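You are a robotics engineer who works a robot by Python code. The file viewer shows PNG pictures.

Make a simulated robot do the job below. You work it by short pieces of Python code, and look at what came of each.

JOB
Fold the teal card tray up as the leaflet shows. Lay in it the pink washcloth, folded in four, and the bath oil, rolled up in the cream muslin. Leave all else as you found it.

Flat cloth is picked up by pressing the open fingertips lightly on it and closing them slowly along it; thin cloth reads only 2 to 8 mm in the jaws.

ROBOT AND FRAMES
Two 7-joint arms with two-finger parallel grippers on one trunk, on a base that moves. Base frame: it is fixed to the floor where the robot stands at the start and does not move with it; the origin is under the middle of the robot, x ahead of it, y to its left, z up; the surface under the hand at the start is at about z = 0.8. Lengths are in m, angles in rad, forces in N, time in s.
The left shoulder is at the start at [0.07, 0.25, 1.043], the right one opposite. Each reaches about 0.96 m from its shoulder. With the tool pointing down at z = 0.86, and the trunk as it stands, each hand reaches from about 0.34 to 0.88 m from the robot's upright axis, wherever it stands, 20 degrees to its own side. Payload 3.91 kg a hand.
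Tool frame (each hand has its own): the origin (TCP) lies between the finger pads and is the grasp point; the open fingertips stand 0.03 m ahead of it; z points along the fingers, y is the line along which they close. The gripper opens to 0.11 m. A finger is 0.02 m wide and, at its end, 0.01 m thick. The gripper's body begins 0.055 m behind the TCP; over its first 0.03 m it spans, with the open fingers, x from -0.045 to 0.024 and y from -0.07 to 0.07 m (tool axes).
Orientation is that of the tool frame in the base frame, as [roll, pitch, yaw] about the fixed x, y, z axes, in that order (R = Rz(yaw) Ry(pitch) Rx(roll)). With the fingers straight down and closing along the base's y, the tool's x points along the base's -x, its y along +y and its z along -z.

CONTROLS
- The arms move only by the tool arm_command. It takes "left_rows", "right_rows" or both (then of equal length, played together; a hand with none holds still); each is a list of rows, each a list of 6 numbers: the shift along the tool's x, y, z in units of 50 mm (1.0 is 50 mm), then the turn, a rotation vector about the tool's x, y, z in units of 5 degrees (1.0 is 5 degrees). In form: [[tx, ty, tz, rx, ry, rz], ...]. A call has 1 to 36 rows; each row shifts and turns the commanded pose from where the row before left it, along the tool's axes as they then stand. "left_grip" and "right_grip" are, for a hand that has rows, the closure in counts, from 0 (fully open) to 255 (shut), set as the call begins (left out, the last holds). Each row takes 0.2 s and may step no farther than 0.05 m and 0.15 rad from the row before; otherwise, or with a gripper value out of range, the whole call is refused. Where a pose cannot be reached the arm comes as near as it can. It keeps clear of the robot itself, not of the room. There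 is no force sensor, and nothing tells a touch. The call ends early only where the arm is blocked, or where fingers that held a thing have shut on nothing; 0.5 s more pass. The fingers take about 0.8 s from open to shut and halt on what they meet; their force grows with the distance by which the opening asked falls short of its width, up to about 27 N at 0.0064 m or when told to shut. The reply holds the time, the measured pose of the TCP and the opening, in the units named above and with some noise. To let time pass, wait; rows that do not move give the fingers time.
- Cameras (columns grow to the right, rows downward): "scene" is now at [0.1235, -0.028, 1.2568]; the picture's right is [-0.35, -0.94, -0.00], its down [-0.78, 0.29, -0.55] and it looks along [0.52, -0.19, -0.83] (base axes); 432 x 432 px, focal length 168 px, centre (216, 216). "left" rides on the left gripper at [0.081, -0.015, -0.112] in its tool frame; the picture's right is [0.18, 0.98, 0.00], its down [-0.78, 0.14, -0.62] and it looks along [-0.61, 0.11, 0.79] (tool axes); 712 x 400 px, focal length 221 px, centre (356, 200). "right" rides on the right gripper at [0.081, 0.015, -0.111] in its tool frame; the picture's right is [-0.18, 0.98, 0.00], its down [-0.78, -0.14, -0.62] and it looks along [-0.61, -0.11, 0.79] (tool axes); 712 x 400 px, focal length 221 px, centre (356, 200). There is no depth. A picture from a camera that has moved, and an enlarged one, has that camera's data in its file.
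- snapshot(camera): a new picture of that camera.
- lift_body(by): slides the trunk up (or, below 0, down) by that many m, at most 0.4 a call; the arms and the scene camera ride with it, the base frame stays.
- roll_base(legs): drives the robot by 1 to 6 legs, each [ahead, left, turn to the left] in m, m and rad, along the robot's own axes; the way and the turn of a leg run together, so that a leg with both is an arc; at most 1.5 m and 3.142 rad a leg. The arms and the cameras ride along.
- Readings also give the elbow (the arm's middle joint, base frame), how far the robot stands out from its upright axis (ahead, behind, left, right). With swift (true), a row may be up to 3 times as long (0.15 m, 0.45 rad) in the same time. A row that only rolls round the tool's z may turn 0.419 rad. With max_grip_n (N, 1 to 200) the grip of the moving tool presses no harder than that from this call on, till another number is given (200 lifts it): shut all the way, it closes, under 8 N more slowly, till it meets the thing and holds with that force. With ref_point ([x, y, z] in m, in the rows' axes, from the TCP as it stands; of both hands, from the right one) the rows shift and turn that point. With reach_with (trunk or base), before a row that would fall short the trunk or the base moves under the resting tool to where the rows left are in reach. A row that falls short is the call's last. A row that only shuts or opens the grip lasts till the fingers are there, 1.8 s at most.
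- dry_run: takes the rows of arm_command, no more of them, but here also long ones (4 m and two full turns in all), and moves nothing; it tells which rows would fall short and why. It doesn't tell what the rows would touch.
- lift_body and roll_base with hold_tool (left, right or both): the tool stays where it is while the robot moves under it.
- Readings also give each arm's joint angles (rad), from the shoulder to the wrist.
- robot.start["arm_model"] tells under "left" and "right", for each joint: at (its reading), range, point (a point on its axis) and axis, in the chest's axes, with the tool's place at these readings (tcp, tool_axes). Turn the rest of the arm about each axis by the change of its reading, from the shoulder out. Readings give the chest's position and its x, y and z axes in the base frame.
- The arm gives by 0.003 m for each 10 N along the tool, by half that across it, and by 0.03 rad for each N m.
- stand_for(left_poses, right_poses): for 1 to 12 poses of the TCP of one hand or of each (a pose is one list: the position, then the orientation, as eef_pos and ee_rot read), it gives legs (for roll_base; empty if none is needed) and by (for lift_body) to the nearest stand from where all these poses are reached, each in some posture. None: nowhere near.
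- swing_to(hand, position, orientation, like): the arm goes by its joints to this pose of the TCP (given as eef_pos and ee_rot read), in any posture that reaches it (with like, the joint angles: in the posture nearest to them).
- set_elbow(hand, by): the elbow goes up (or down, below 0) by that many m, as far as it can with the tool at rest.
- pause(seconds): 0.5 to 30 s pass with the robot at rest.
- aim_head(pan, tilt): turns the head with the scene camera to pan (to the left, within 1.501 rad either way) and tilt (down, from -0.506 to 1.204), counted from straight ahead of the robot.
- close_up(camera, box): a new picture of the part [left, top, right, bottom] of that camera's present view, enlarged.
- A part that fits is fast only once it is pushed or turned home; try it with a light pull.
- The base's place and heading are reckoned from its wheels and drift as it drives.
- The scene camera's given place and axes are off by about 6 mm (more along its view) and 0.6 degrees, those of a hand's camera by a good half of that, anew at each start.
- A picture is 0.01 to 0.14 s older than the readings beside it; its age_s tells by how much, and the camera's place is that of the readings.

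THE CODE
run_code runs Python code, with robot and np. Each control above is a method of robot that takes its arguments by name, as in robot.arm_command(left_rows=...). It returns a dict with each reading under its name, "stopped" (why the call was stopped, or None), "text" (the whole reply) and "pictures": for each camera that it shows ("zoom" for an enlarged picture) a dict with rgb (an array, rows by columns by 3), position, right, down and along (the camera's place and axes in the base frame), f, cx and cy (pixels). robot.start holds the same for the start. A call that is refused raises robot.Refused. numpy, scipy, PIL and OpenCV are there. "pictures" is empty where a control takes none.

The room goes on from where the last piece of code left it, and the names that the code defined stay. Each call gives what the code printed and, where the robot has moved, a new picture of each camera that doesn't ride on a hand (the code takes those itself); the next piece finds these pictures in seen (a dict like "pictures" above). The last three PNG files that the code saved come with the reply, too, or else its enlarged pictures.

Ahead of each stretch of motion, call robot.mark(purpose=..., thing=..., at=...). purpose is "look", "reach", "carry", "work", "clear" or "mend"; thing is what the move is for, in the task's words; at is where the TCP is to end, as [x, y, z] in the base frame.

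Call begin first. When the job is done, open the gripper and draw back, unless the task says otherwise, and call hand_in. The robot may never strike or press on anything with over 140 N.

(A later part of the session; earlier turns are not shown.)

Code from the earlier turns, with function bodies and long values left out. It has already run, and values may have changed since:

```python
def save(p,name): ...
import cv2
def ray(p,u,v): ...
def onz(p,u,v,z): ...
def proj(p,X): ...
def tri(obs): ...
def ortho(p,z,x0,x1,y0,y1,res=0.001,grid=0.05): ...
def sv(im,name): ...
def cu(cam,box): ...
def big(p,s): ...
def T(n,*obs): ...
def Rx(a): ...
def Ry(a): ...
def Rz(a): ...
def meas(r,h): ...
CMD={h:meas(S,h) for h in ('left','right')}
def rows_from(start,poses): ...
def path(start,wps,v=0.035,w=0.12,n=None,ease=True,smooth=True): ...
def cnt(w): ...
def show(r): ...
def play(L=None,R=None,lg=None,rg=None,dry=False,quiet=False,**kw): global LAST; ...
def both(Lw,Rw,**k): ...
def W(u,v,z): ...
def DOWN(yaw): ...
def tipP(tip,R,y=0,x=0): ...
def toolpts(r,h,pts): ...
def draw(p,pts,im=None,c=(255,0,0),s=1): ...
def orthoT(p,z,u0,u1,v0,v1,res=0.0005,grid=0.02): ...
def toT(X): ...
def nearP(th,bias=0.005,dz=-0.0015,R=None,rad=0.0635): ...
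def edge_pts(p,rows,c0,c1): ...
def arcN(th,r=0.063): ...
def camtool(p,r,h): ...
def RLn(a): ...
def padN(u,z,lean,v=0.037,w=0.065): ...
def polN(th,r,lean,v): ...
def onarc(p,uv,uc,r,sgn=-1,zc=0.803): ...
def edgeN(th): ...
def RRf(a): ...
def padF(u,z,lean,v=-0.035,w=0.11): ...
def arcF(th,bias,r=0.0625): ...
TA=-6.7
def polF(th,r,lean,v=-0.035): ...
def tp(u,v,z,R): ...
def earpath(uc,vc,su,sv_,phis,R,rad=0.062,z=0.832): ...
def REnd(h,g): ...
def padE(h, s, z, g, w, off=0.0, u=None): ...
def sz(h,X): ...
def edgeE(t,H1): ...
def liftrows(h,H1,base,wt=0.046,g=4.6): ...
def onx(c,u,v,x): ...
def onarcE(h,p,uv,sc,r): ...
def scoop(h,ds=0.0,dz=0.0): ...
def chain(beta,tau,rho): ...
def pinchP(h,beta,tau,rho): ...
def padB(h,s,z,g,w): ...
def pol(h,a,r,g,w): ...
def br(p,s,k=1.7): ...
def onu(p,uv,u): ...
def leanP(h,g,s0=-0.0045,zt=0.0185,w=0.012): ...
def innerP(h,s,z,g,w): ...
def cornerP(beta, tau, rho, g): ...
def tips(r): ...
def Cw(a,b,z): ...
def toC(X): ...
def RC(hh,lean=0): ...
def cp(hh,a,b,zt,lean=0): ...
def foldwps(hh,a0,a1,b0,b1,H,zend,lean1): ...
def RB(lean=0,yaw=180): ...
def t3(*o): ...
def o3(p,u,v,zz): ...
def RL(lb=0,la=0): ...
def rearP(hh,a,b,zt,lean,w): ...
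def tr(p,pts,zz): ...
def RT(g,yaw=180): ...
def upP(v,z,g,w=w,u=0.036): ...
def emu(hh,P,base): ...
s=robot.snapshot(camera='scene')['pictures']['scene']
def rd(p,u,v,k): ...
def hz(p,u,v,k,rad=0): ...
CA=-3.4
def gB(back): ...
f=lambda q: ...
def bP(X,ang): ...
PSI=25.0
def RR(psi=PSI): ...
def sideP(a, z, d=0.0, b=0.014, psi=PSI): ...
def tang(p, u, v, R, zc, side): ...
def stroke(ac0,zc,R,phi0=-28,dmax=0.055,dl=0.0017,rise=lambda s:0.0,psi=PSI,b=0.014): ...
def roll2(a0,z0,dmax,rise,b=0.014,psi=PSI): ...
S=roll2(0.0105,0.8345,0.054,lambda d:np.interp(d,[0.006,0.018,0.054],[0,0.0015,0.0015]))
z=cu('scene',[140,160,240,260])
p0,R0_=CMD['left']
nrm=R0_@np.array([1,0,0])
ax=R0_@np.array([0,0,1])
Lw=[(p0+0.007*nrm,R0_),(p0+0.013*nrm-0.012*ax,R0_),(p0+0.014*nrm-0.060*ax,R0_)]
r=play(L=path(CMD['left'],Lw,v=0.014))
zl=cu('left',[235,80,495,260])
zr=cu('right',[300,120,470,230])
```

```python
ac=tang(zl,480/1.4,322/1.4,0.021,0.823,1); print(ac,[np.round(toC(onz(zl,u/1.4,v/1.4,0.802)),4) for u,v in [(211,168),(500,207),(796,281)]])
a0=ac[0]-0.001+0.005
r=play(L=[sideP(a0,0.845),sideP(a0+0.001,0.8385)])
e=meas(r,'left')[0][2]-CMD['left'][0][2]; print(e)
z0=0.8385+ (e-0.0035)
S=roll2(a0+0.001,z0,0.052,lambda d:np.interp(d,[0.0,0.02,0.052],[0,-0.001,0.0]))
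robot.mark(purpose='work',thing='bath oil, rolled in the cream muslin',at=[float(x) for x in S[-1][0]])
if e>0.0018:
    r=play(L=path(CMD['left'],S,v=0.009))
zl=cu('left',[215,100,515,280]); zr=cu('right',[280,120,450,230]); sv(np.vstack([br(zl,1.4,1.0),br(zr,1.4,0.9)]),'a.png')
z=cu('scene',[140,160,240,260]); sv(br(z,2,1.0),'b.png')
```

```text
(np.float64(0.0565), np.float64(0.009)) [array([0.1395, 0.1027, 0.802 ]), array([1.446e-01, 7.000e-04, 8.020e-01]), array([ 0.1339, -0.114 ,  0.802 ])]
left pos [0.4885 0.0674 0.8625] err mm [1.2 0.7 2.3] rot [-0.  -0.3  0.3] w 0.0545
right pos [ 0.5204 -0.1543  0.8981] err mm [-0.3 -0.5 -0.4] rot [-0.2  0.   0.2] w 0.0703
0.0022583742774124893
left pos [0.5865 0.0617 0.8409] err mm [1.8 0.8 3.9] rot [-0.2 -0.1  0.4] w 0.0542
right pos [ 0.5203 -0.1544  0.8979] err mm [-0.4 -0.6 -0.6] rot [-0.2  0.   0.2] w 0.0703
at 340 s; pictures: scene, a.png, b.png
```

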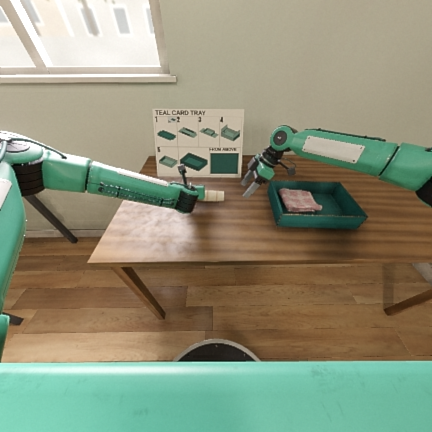

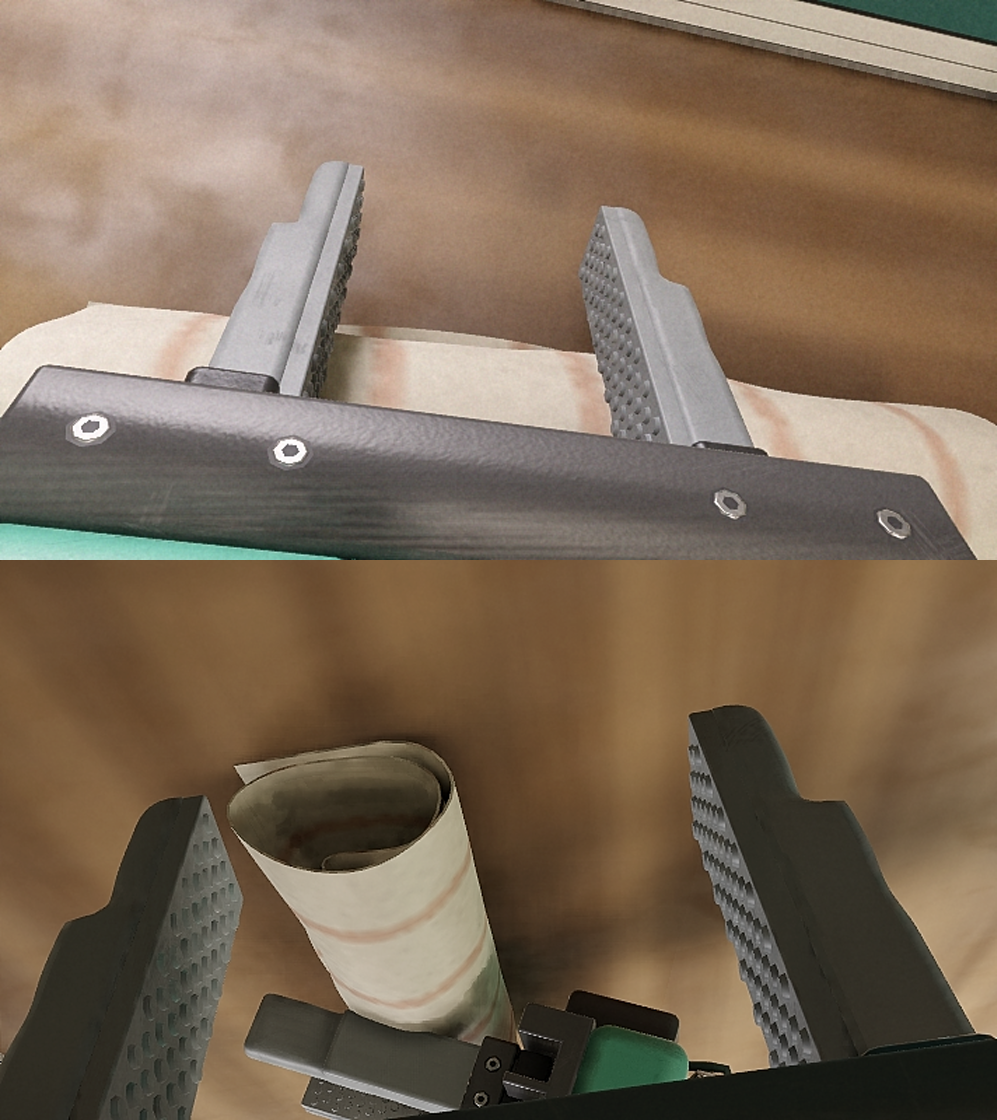

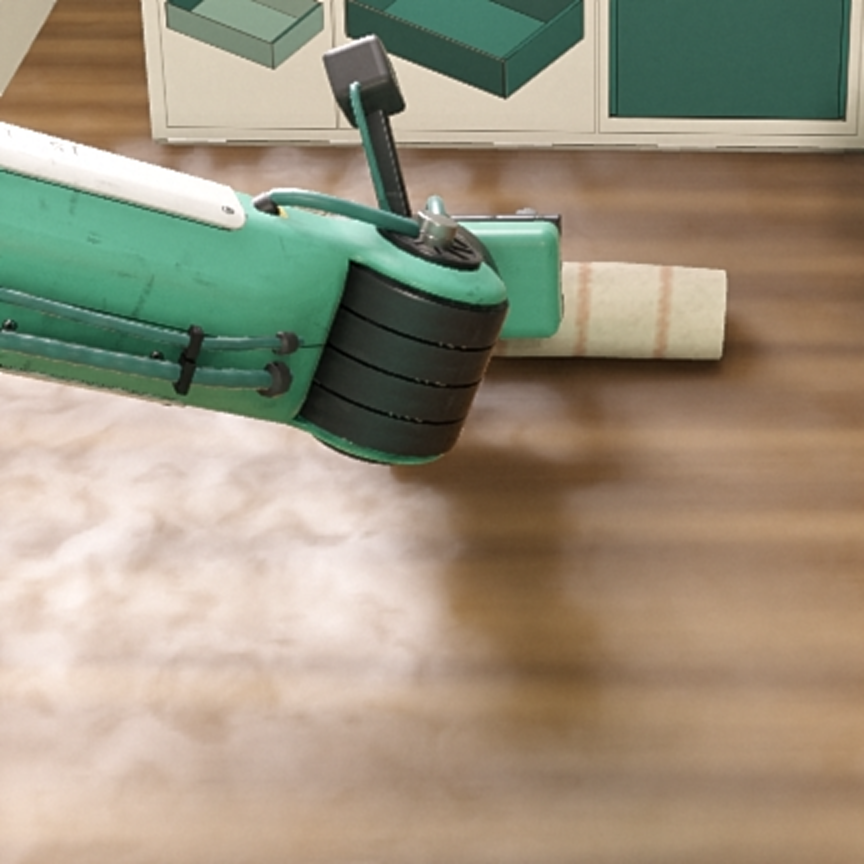

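```python
p0,R0_=CMD['left']
Lw=[(p0+0.006*nrm,R0_),(p0+0.012*nrm-0.012*ax,R0_),(p0+0.013*nrm-0.058*ax,R0_)]
r=play(L=path(CMD['left'],Lw,v=0.014))
zl=cu('left',[235,80,495,260]); zr=cu('right',[280,120,450,230]); sv(np.vstack([br(zl,1.4,1.0),br(zr,1.4,0.9)]),'a.png')
print(np.round(toC(toolpts(r,'left',[[-0.01,0,0.03]])[0]),4))
```

```text
left pos [0.5387 0.0645 0.8747] err mm [1.  0.8 1.4] rot [-0.1 -0.   0.3] w 0.0542
right pos [ 0.5206 -0.1545  0.8978] err mm [-0.1 -0.7 -0.7] rot [-0.2  0.   0.2] w 0.0703
[0.113  0.0149 0.853 ]
at 342 s; pictures: scene, a.png
```

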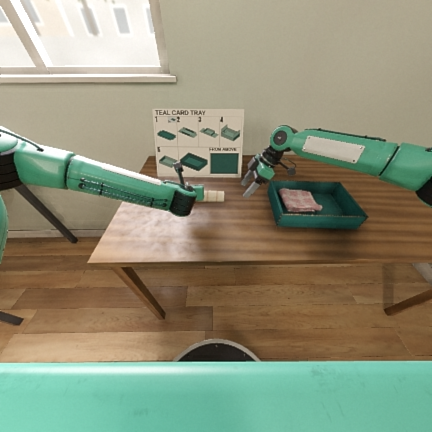

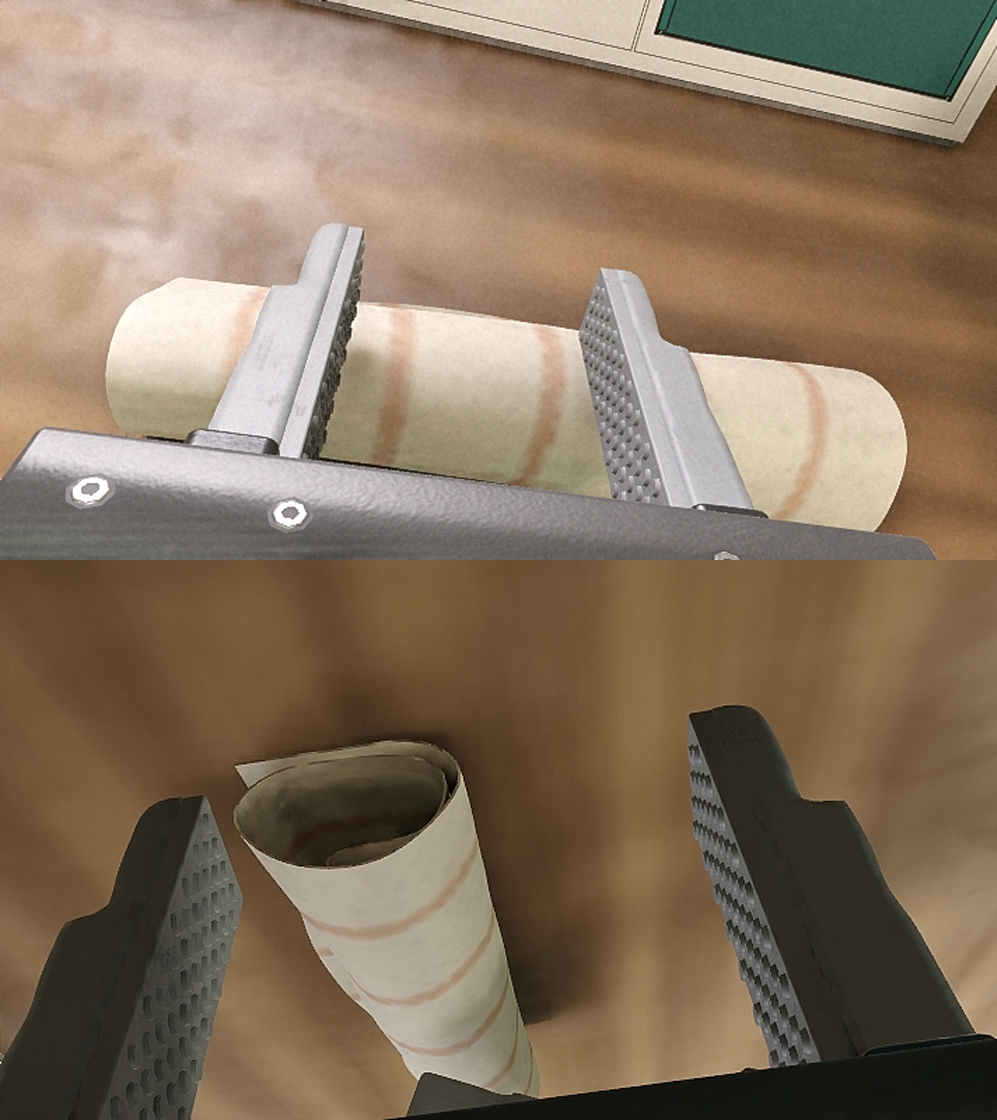

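```python
ac=tang(zl,480/1.4,316/1.4,0.0215,0.823,1); print(ac,tang(zl,450/1.4,476/1.4,0.0215,0.823,-1))
a0=ac[0]-0.001+0.005
r=play(L=[sideP(a0,0.846),sideP(a0+0.001,0.8385)])
e=meas(r,'left')[0][2]-CMD['left'][0][2]; print(e)
z0=0.8385+ (e-0.0036)
dd=min(0.052,0.156-(ac[0]-0.001)); print(dd)
S=roll2(a0+0.001,z0,dd,lambda d:0.0)
robot.mark(purpose='work',thing='bath oil, rolled in the cream muslin',at=[float(x) for x in S[-1][0]])
if e>0.002:
    r=play(L=path(CMD['left'],S,v=0.009))
zl=cu('left',[215,100,515,280]); zr=cu('right',[260,120,430,230]); sv(np.vstack([br(zl,1.4,1.0),br(zr,1.4,0.9)]),'a.png')
z=cu('scene',[140,150,240,250]); sv(br(z,2,1.0),'b.png')
```

```text
(np.float64(0.1068), np.float64(0.009)) (np.float64(0.1044), np.float64(0.011))
left pos [0.5385 0.0645 0.861 ] err mm [1.  0.8 0.8] rot [-0.1 -0.1  0.3] w 0.0542
right pos [ 0.5205 -0.1544  0.8979] err mm [-0.2 -0.6 -0.6] rot [-0.2  0.   0.2] w 0.0703
0.0007583742774124325
0.050199999999999995
at 343 s; pictures: scene, a.png, b.png
```

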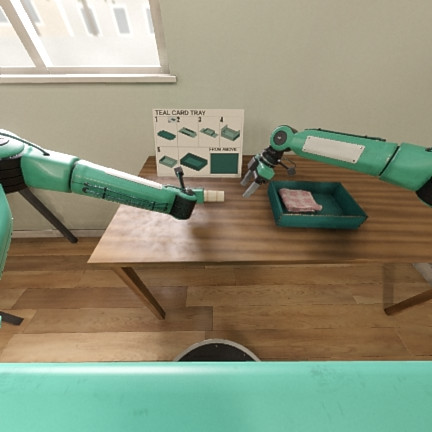

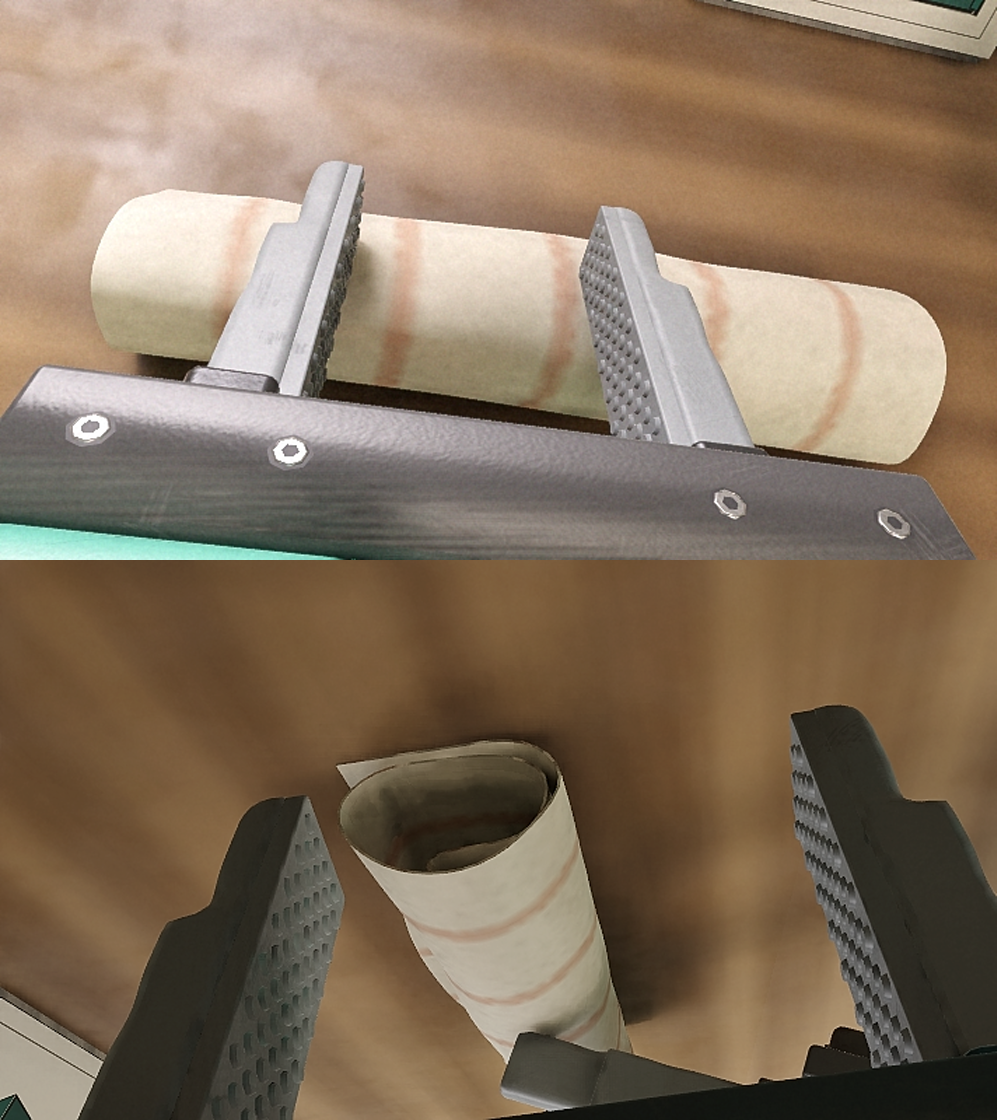

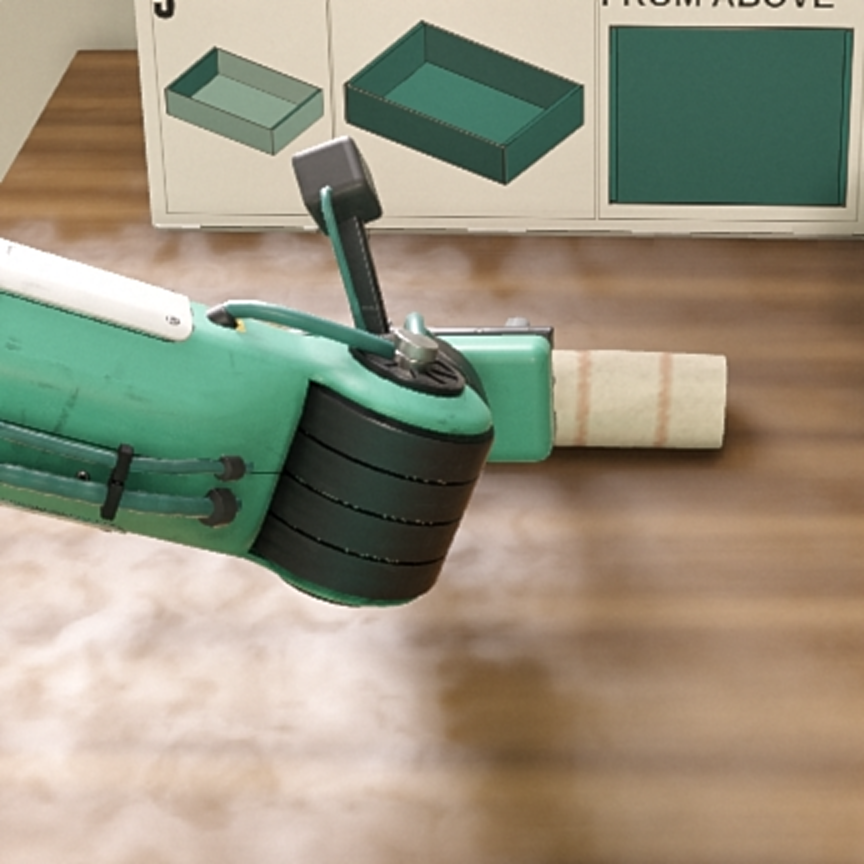

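```python
r=play(L=[sideP(a0+0.003,0.8352)],quiet=True)
e=meas(r,'left')[0][2]-CMD['left'][0][2]; print(e)
z0=0.8352+ (e-0.0034)
S=roll2(a0+0.003,z0,0.049,lambda d:np.interp(d,[0,0.02,0.05],[0,0.0005,0.001]))
if e>0.0018:
    r=play(L=path(CMD['left'],S,v=0.009))
zl=cu('left',[215,100,515,280]); zr=cu('right',[260,120,430,230]); sv(np.vstack([br(zl,1.4,1.0),br(zr,1.4,0.9)]),'a.png')
z=cu('scene',[140,150,240,250]); sv(br(z,2,1.0),'b.png')
```

```text
0.003258374277412379
left pos [0.6326 0.0591 0.8402] err mm [1.3 1.  3.1] rot [-0.2 -0.1  0.3] w 0.0542
right pos [ 0.5205 -0.1545  0.8979] err mm [-0.2 -0.7 -0.6] rot [-0.2  0.   0.2] w 0.0703
at 346 s; pictures: scene, a.png, b.png
```

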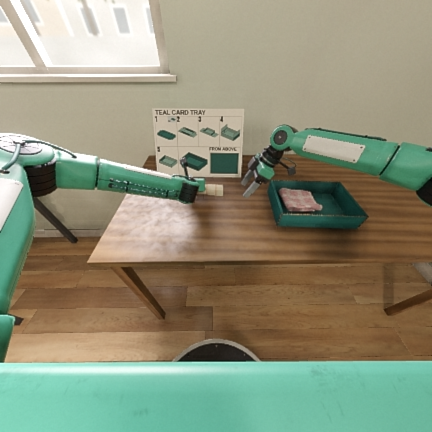

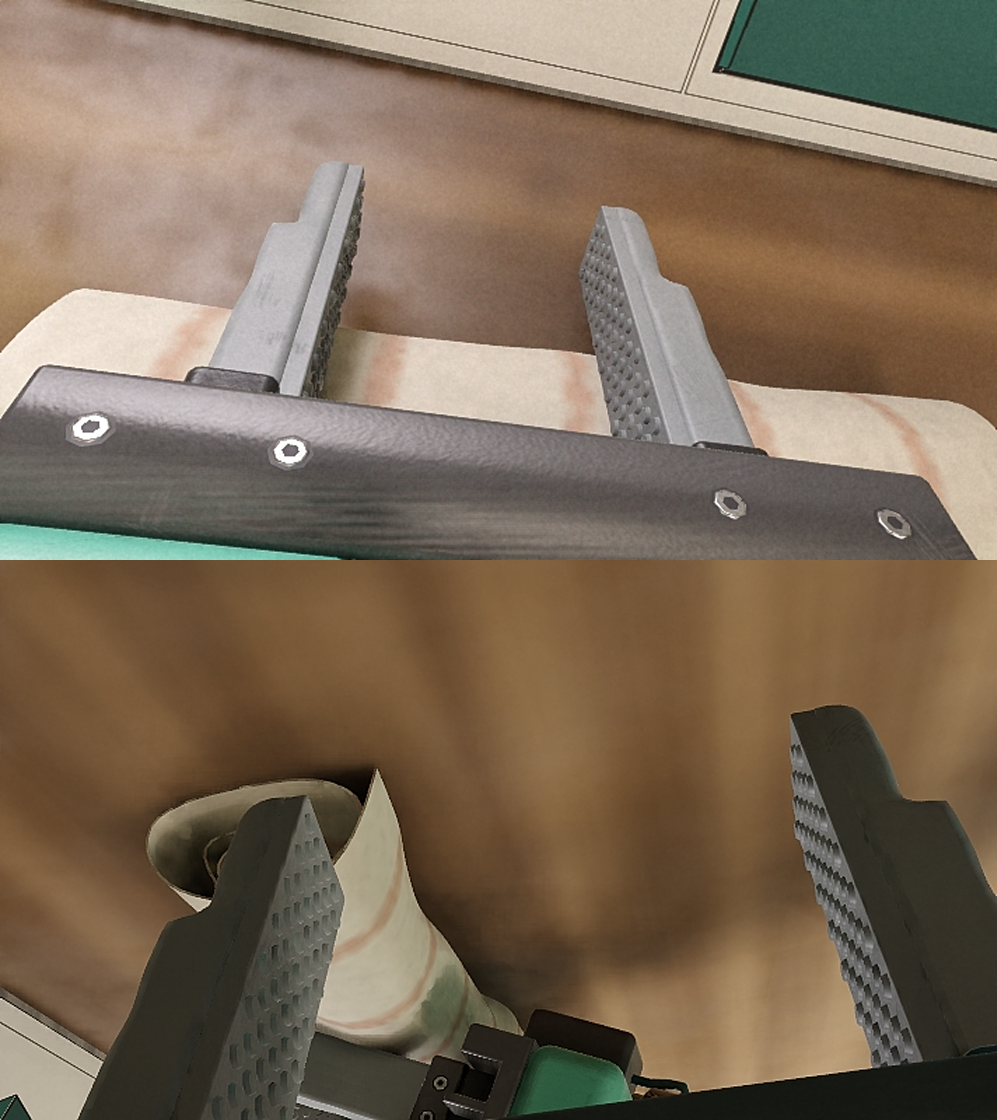

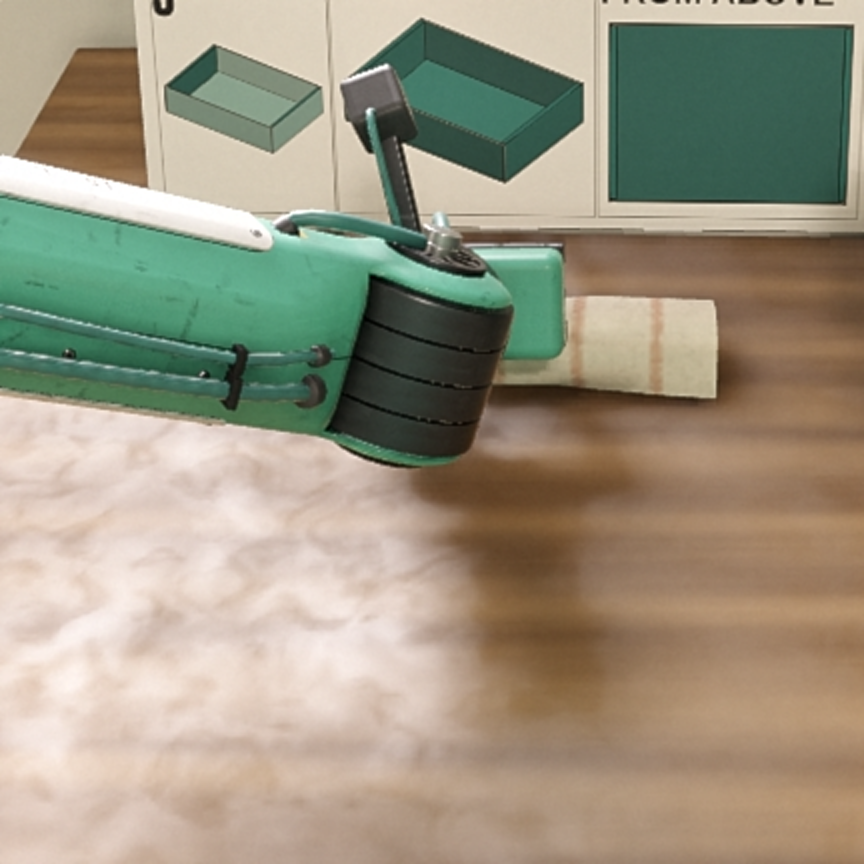

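```python
p0,R0_=CMD['left']
restL=(np.array([0.38,0.33,0.99]),Rz(CA)@Ry(-15)@DOWN(50))
Lw=[(p0+0.007*nrm,R0_),(p0+0.02*nrm-0.012*ax,R0_),(p0+0.04*nrm-0.06*ax+[0,0.02,0],R0_),(np.array([0.46,0.22,0.96]),Rz(CA)@Ry(-42)@DOWN(22)),restL]
a=path(CMD['left'],Lw[:2],v=0.012,ease=False); a+=path(a[-1],Lw[2:],v=0.035,w=0.14)
hr=cp('right',0.155,0.011,0.872)
b=[CMD['right']]*7+path(CMD['right'],[tipP(Cw(0.13,-0.09,0.895),Rz(CA)@Rx(14)@DOWN(270)),hr],v=0.028)
print(len(a),len(b))
q=play(L=a,R=b,dry=True)
if 'every row' in q['text']:
    robot.mark(purpose='reach',thing='bath oil rolled in the cream muslin',at=[float(x) for x in hr[0]])
    r=play(L=a,R=b,lg=0.055,rg=0.08)
    rc=robot.snapshot(camera='right')['pictures']['right']; sv(br(rc,1.5,1.0),'a.png')
    z=cu('scene',[150,150,230,230]); sv(br(z,2,1.0),'b.png')
    zt=cu('scene',[260,155,380,275]); sv(br(zt,2,1.2),'c.png')
```

```text
17 17
17 rows: every row is in reach
left pos [0.3801 0.331  0.9899] err mm [ 0.1  1.  -0.1] rot [-0.1  0.  -0.1] w 0.0542
right pos [0.604  0.0561 0.9015] err mm [ 0.6 -0.7 -0.5] rot [ 0.2 -0.1 -0.2] w 0.0803
at 351 s; pictures: scene, a.png, b.png, c.png
```

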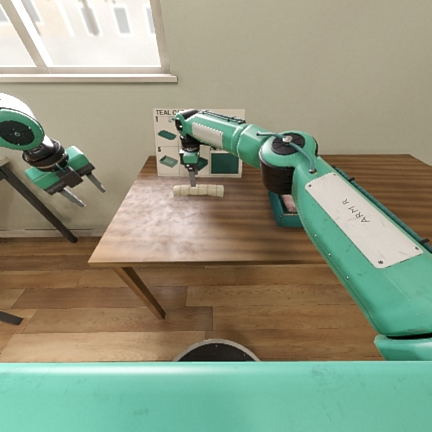

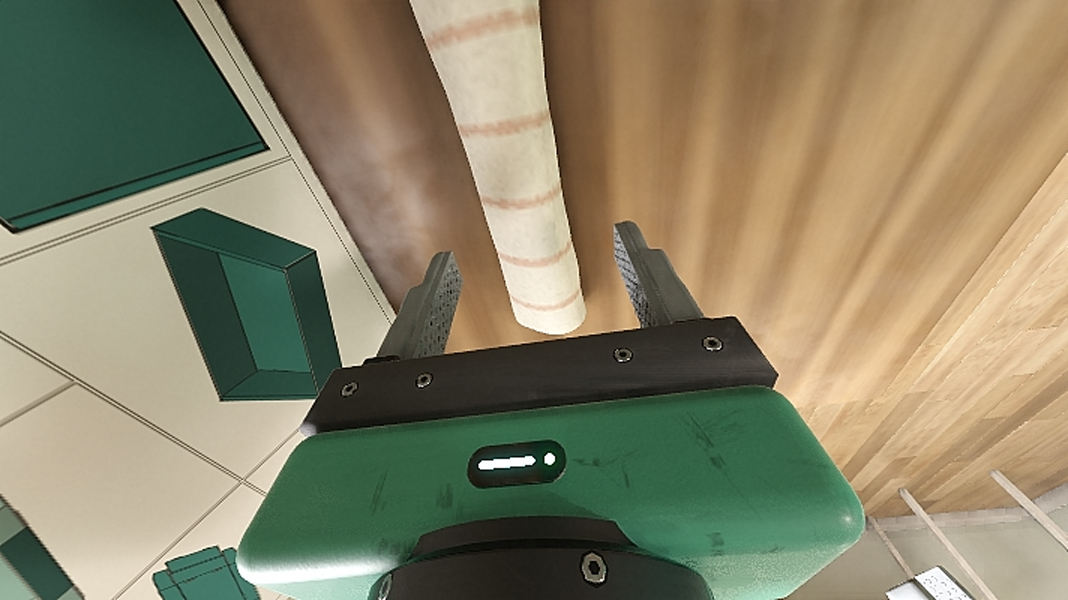

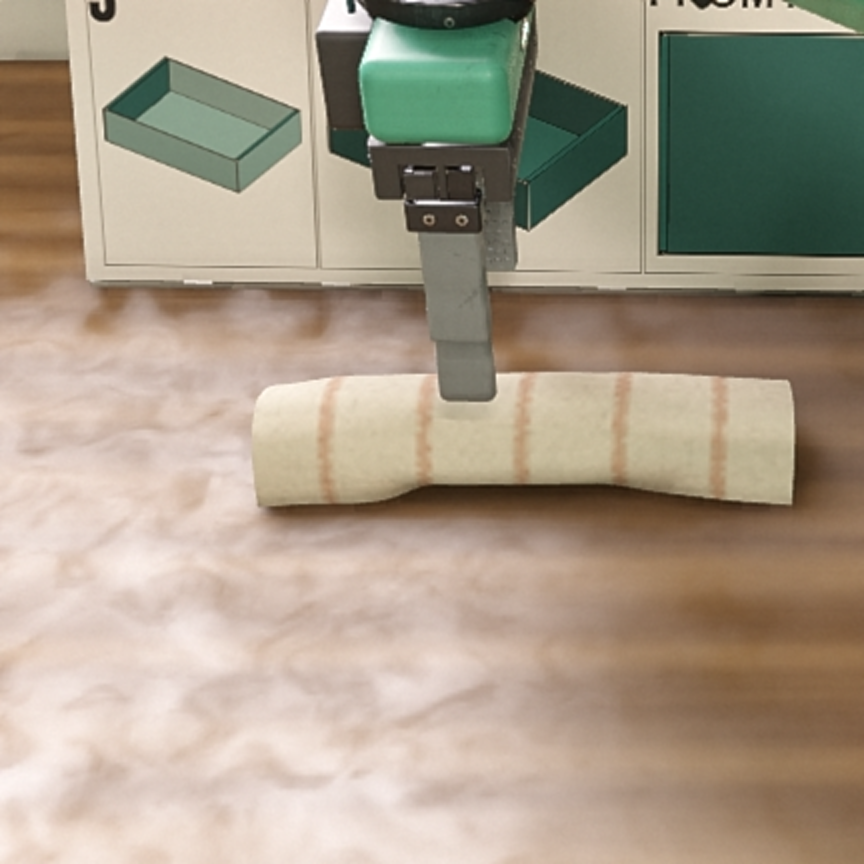

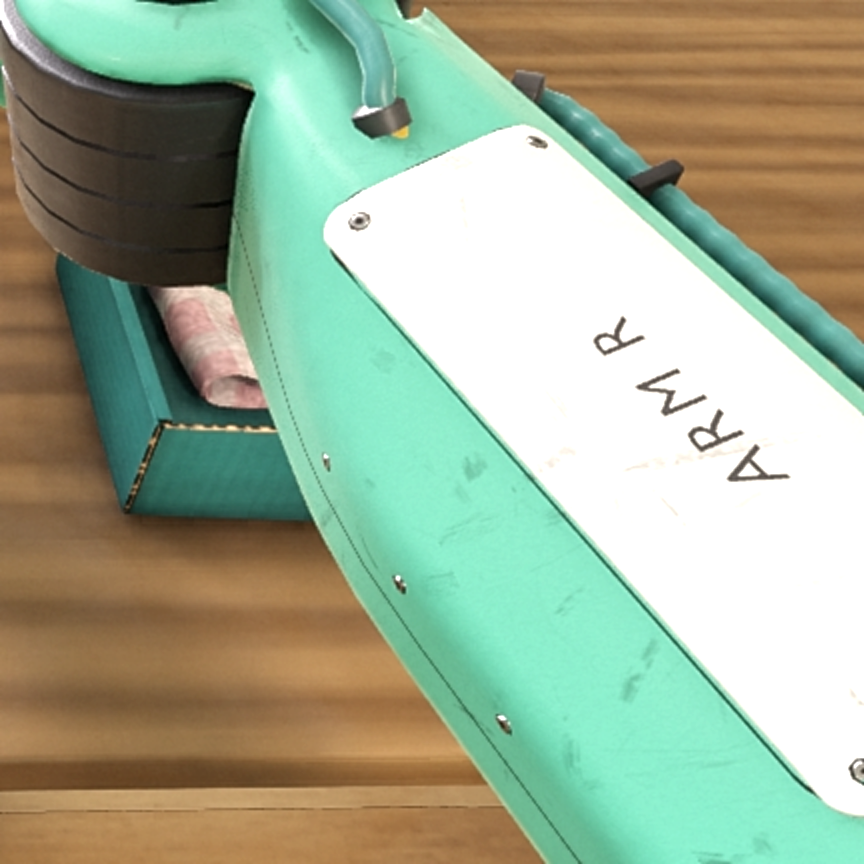

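```python
for (u1,v1),(u2,v2) in [((458,128),(551,115)),((481,200),(561,192)),((499,258),(572,248))]:
    A_=toC(onz(rc,u1/1.5,v1/1.5,0.822)); B_=toC(onz(rc,u2/1.5,v2/1.5,0.822)); print(np.round((A_+B_)/2,4),round(np.linalg.norm(A_-B_),4))
print('ends',np.round(toC(onz(z,254/2,440/2,0.825)),4),np.round(toC(onz(z,795/2,440/2,0.825)),4),np.round(toC(onz(rc,552/1.5,334/1.5,0.835)),4))
crop=cv2.resize(np.clip(s['rgb'][170:240,255:380]*1.4,0,255).astype(np.uint8),None,fx=8,fy=8,interpolation=cv2.INTER_CUBIC)
for q_ in (proj(s,[W(u,v,0.866) for u,v in [(0.107,0.141),(0.107,-0.146),(-0.099,-0.146),(-0.099,0.141)]])-[255,170])*8: cv2.circle(crop,tuple(int(x) for x in q_),4,(255,0,0),-1)
sv(crop,'a.png')
print(np.round(toT(onz(zt,161/2,422/2,0.866)),4),np.round(toT(onz(zt,126/2,513/2,0.801)),4),[np.round(toT(onz(zt,u/2,v/2,0.808)),4) for u,v in [(240,407),(205,395)]])
```

```text
[ 0.1622 -0.0404  0.822 ] 0.049
[ 1.618e-01 -2.000e-04  8.220e-01] 0.0478
[0.1603 0.0394 0.822 ] 0.0491
ends [0.1323 0.1046 0.825 ] [ 0.135  -0.1127  0.825 ] [0.1589 0.1026 0.835 ]
[-0.1081  0.1544  0.866 ] [-0.1092  0.154   0.801 ] [array([-0.0333,  0.0801,  0.808 ]), array([-0.025 ,  0.0971,  0.808 ])]
at 351 s; pictures: a.png
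```

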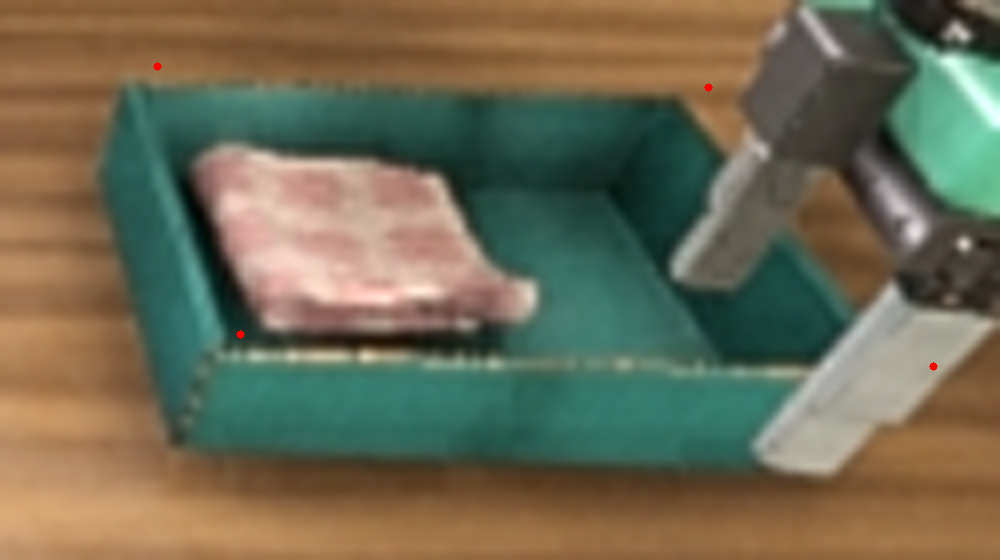

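```python
gp=cp('right',0.1612,0.007,0.8135)
robot.mark(purpose='reach',thing='bath oil rolled in the cream muslin',at=[float(x) for x in gp[0]])
r=play(R=path(CMD['right'],[cp('right',0.1612,0.007,0.845),gp],v=0.016),quiet=True)
r=play(R=[gp]*2,rg=0.0,max_grip_n=13)
if 0.036<r['right_width']<0.05:
    RTR=Rz(TA-0.6)@DOWN(270)
    over=tipP(W(-0.056,0.02,0.895),RTR)
    Rw=[(gp[0]+[-0.004,0,0.045],gp[1]),(gp[0]+[-0.04,-0.07,0.088],gp[1]),(np.array([0.47,-0.24,0.938]),Rz(TA+1)@DOWN(270)),over]
    robot.mark(purpose='carry',thing='bath oil rolled in the cream muslin',at=[float(x) for x in over[0]-[0,0,0.078]])
    r=play(R=path(CMD['right'],Rw,v=0.028))
rc=robot.snapshot(camera='right')['pictures']['right']; sv(br(rc,1.5,1.2),'a.png')
zt=cu('scene',[255,150,385,280]); sv(br(zt,2,1.2),'c.png')
```

```text
left pos [0.3801 0.3312 0.9898] err mm [ 0.1  1.2 -0.2] rot [-0.1  0.  -0.1] w 0.0542
right pos [0.6095 0.0519 0.8425] err mm [ 0.2 -0.5 -1. ] rot [-0.3  0.  -0.1] w 0.0408
left pos [0.3801 0.3297 0.9905] err mm [ 0.1 -0.3  0.5] rot [-0.  -0.  -0.1] w 0.0542
right pos [ 0.4219 -0.3903  0.9246] err mm [-0.3 -0.6 -0.4] rot [-0.2  0.1 -0.2] w 0.0408
at 360 s; pictures: scene, a.png, c.png
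```

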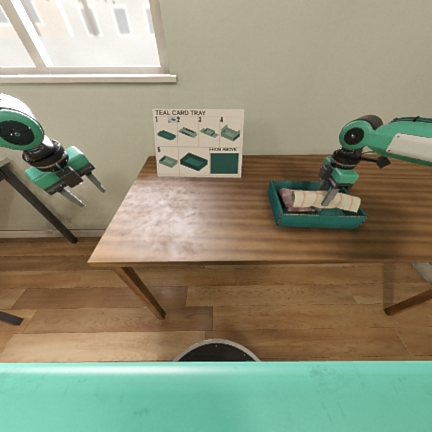

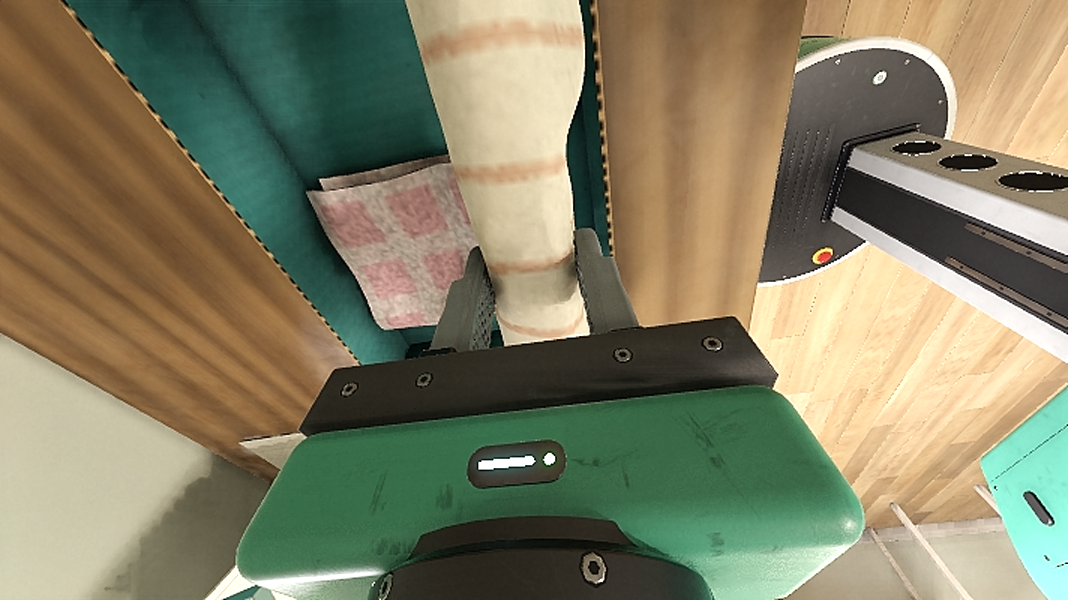

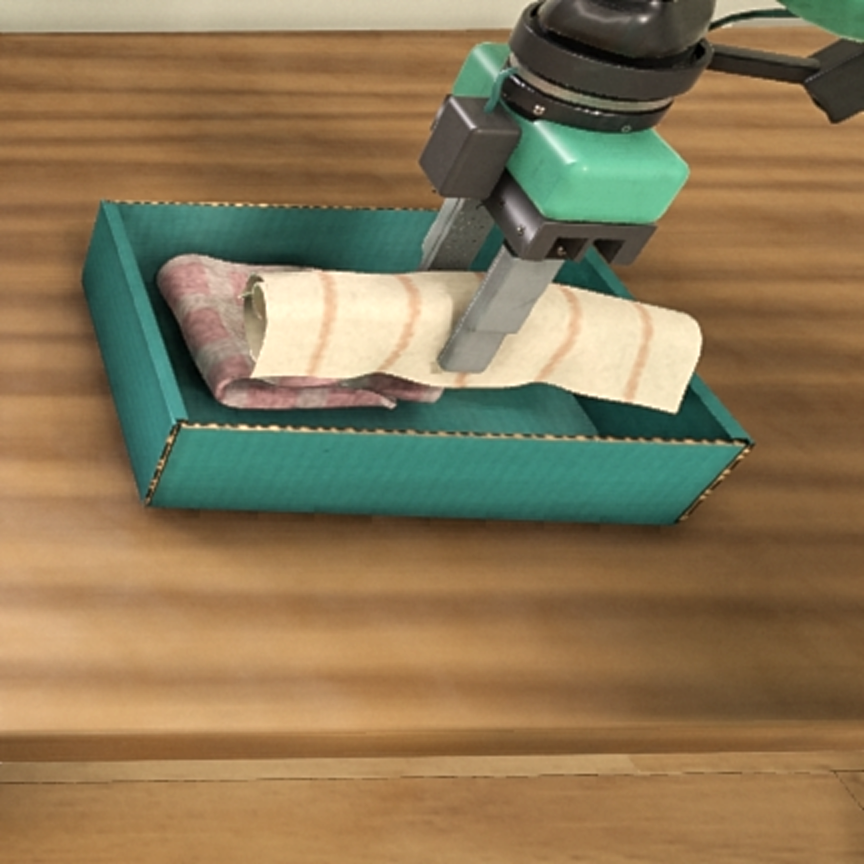

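```python
print('near wall',[np.round(toT(onz(rc,u/1.5,v/1.5,0.865)),4) for u,v in [(593,5),(602,125),(611,250)]])
print('far wall',[np.round(toT(onz(rc,u/1.5,v/1.5,0.865)),4) for u,v in [(70,5),(215,185),(355,362)]])
print('scene corners',[np.round(toT(onz(zt,u/2,v/2,0.866)),4) for u,v in [(178,423),(752,443),(103,201)]])
print('cloth near edge',[np.round(toT(onz(zt,u/2,v/2,0.807)),4) for u,v in [(240,407),(395,406),(435,401)]])
print('tip',np.round(toT(toolpts(r,'right',[[0,0,0.03]])[0]),4))
ft=toolpts(r,'right',[[0,0.0204+0.010,0.028]])[0]; print(proj(zt,ft)*2)
print('finger seen',np.round(toT(onz(zt,461/2,371/2,ft[2])),4),np.round(toT(ft),4))
print('roll ends',np.round(toT(onz(zt,252/2,377/2,0.886)),4),np.round(toT(onz(zt,678/2,412/2,0.886)),4))
```

```text
near wall [array([-0.0969, -0.068 ,  0.865 ]), array([-0.0974, -0.0249,  0.865 ]), array([-0.098,  0.043,  0.865])]
far wall [array([ 0.1043, -0.1075,  0.865 ]), array([ 0.1028, -0.0356,  0.865 ]), array([0.1018, 0.1039, 0.865 ])]
scene corners [array([-0.109 ,  0.1549,  0.866 ]), array([-0.1039, -0.1314,  0.866 ]), array([0.0912, 0.1616, 0.866 ])]
cloth near edge [array([-0.032 ,  0.0865,  0.807 ]), array([-0.0248, -0.0061,  0.807 ]), array([-0.0188, -0.0315,  0.807 ])]
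tip [-0.0563  0.0193  0.8946]
[[459.43253981 361.34818874]]
finger seen [-0.094   0.0217  0.8966] [-0.0866  0.0197  0.8966]
roll ends [-0.0935  0.1202  0.886 ] [-0.1052 -0.0831  0.886 ]
at 360 s; pictures: none, as the robot has not moved
```

```python
RTR=Rz(TA+0.6)@DOWN(270)
Rw=[tipP(W(-0.054,0.020,0.86),RTR),tipP(W(-0.053,0.020,0.829),RTR),tipP(W(-0.057,0.020,0.8146),RTR)]
robot.mark(purpose='carry',thing='bath oil rolled in the cream muslin',at=[float(x) for x in Rw[-1][0]])
a=path(CMD['right'],Rw[:2],v=0.016,ease=False); a+=path(a[-1],Rw[2:],n=3,ease=False)
r=play(R=a)
rc=robot.snapshot(camera='right')['pictures']['right']; sv(br(rc,1.5,1.2),'a.png')
zt=cu('scene',[260,160,375,275]); sv(br(zt,2,1.2),'c.png')
```

```text
left pos [0.3798 0.33   0.9905] err mm [-0.2  0.   0.5] rot [-0.  -0.  -0.1] w 0.0542
right pos [ 0.4208 -0.39    0.8455] err mm [-0.4 -0.4  0.9] rot [-0.3  0.2  0. ] w 0.0408
at 362 s; pictures: scene, a.png, c.png
```

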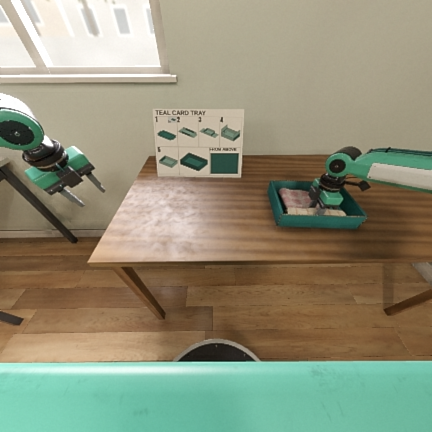

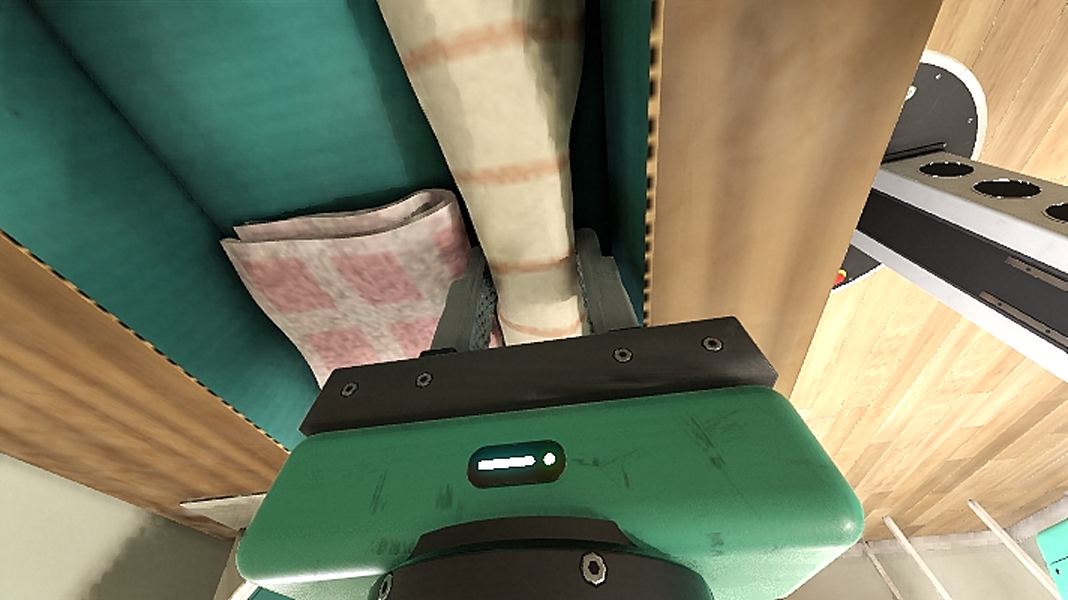

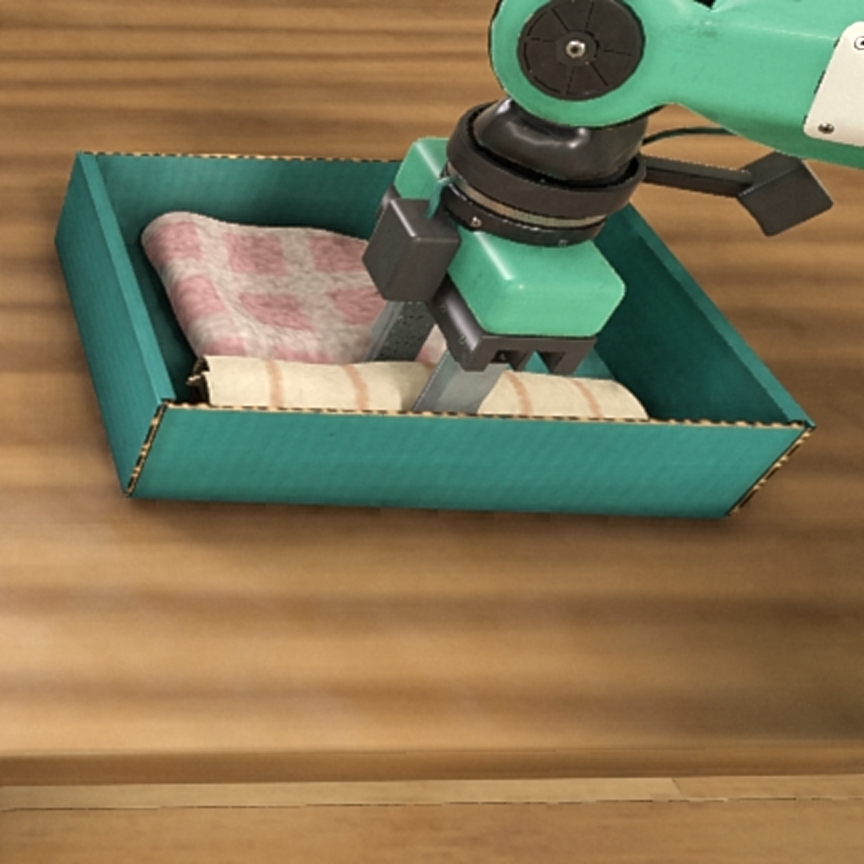

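```python
rel=tipP(W(-0.0555,0.020,0.8162),RTR)
restR=(np.array([0.40,-0.60,1.06]),Rz(TA)@Rx(10)@DOWN(270))
robot.mark(purpose='clear',thing='bath oil rolled in the cream muslin',at=[float(x) for x in restR[0]])
a=[rel,rel]+path(rel,[tipP(W(-0.0545,0.020,0.85),RTR),tipP(W(-0.054,0.020,0.90),RTR)],v=0.012,ease=False)
r=play(R=a,rg=0.053,quiet=True)
rc0=robot.snapshot(camera='right')['pictures']['right']
r=play(L=[CMD['left']],R=path(CMD['right'],[(CMD['right'][0]+[0,-0.03,0.07],CMD['right'][1]),restR],v=0.03),rg=0.11,lg=0.11)
rc=robot.snapshot(camera='right')['pictures']['right']; sv(br(rc,1.5,1.2),'a.png'); sv(br(rc0,1.5,1.2),'b.png')
zt=cu('scene',[260,150,375,265]); sv(br(zt,2,1.2),'c.png')
```

```text
left pos [0.3795 0.3302 0.99  ] err mm [-0.5  0.2  0. ] rot [ 0.1 -0.1 -0.1] w 0.1098
right pos [ 0.3992 -0.601   1.0595] err mm [-0.8 -1.  -0.5] rot [ 0.  -0.  -0.2] w 0.11
at 367 s; pictures: scene, a.png, b.png, c.png
```

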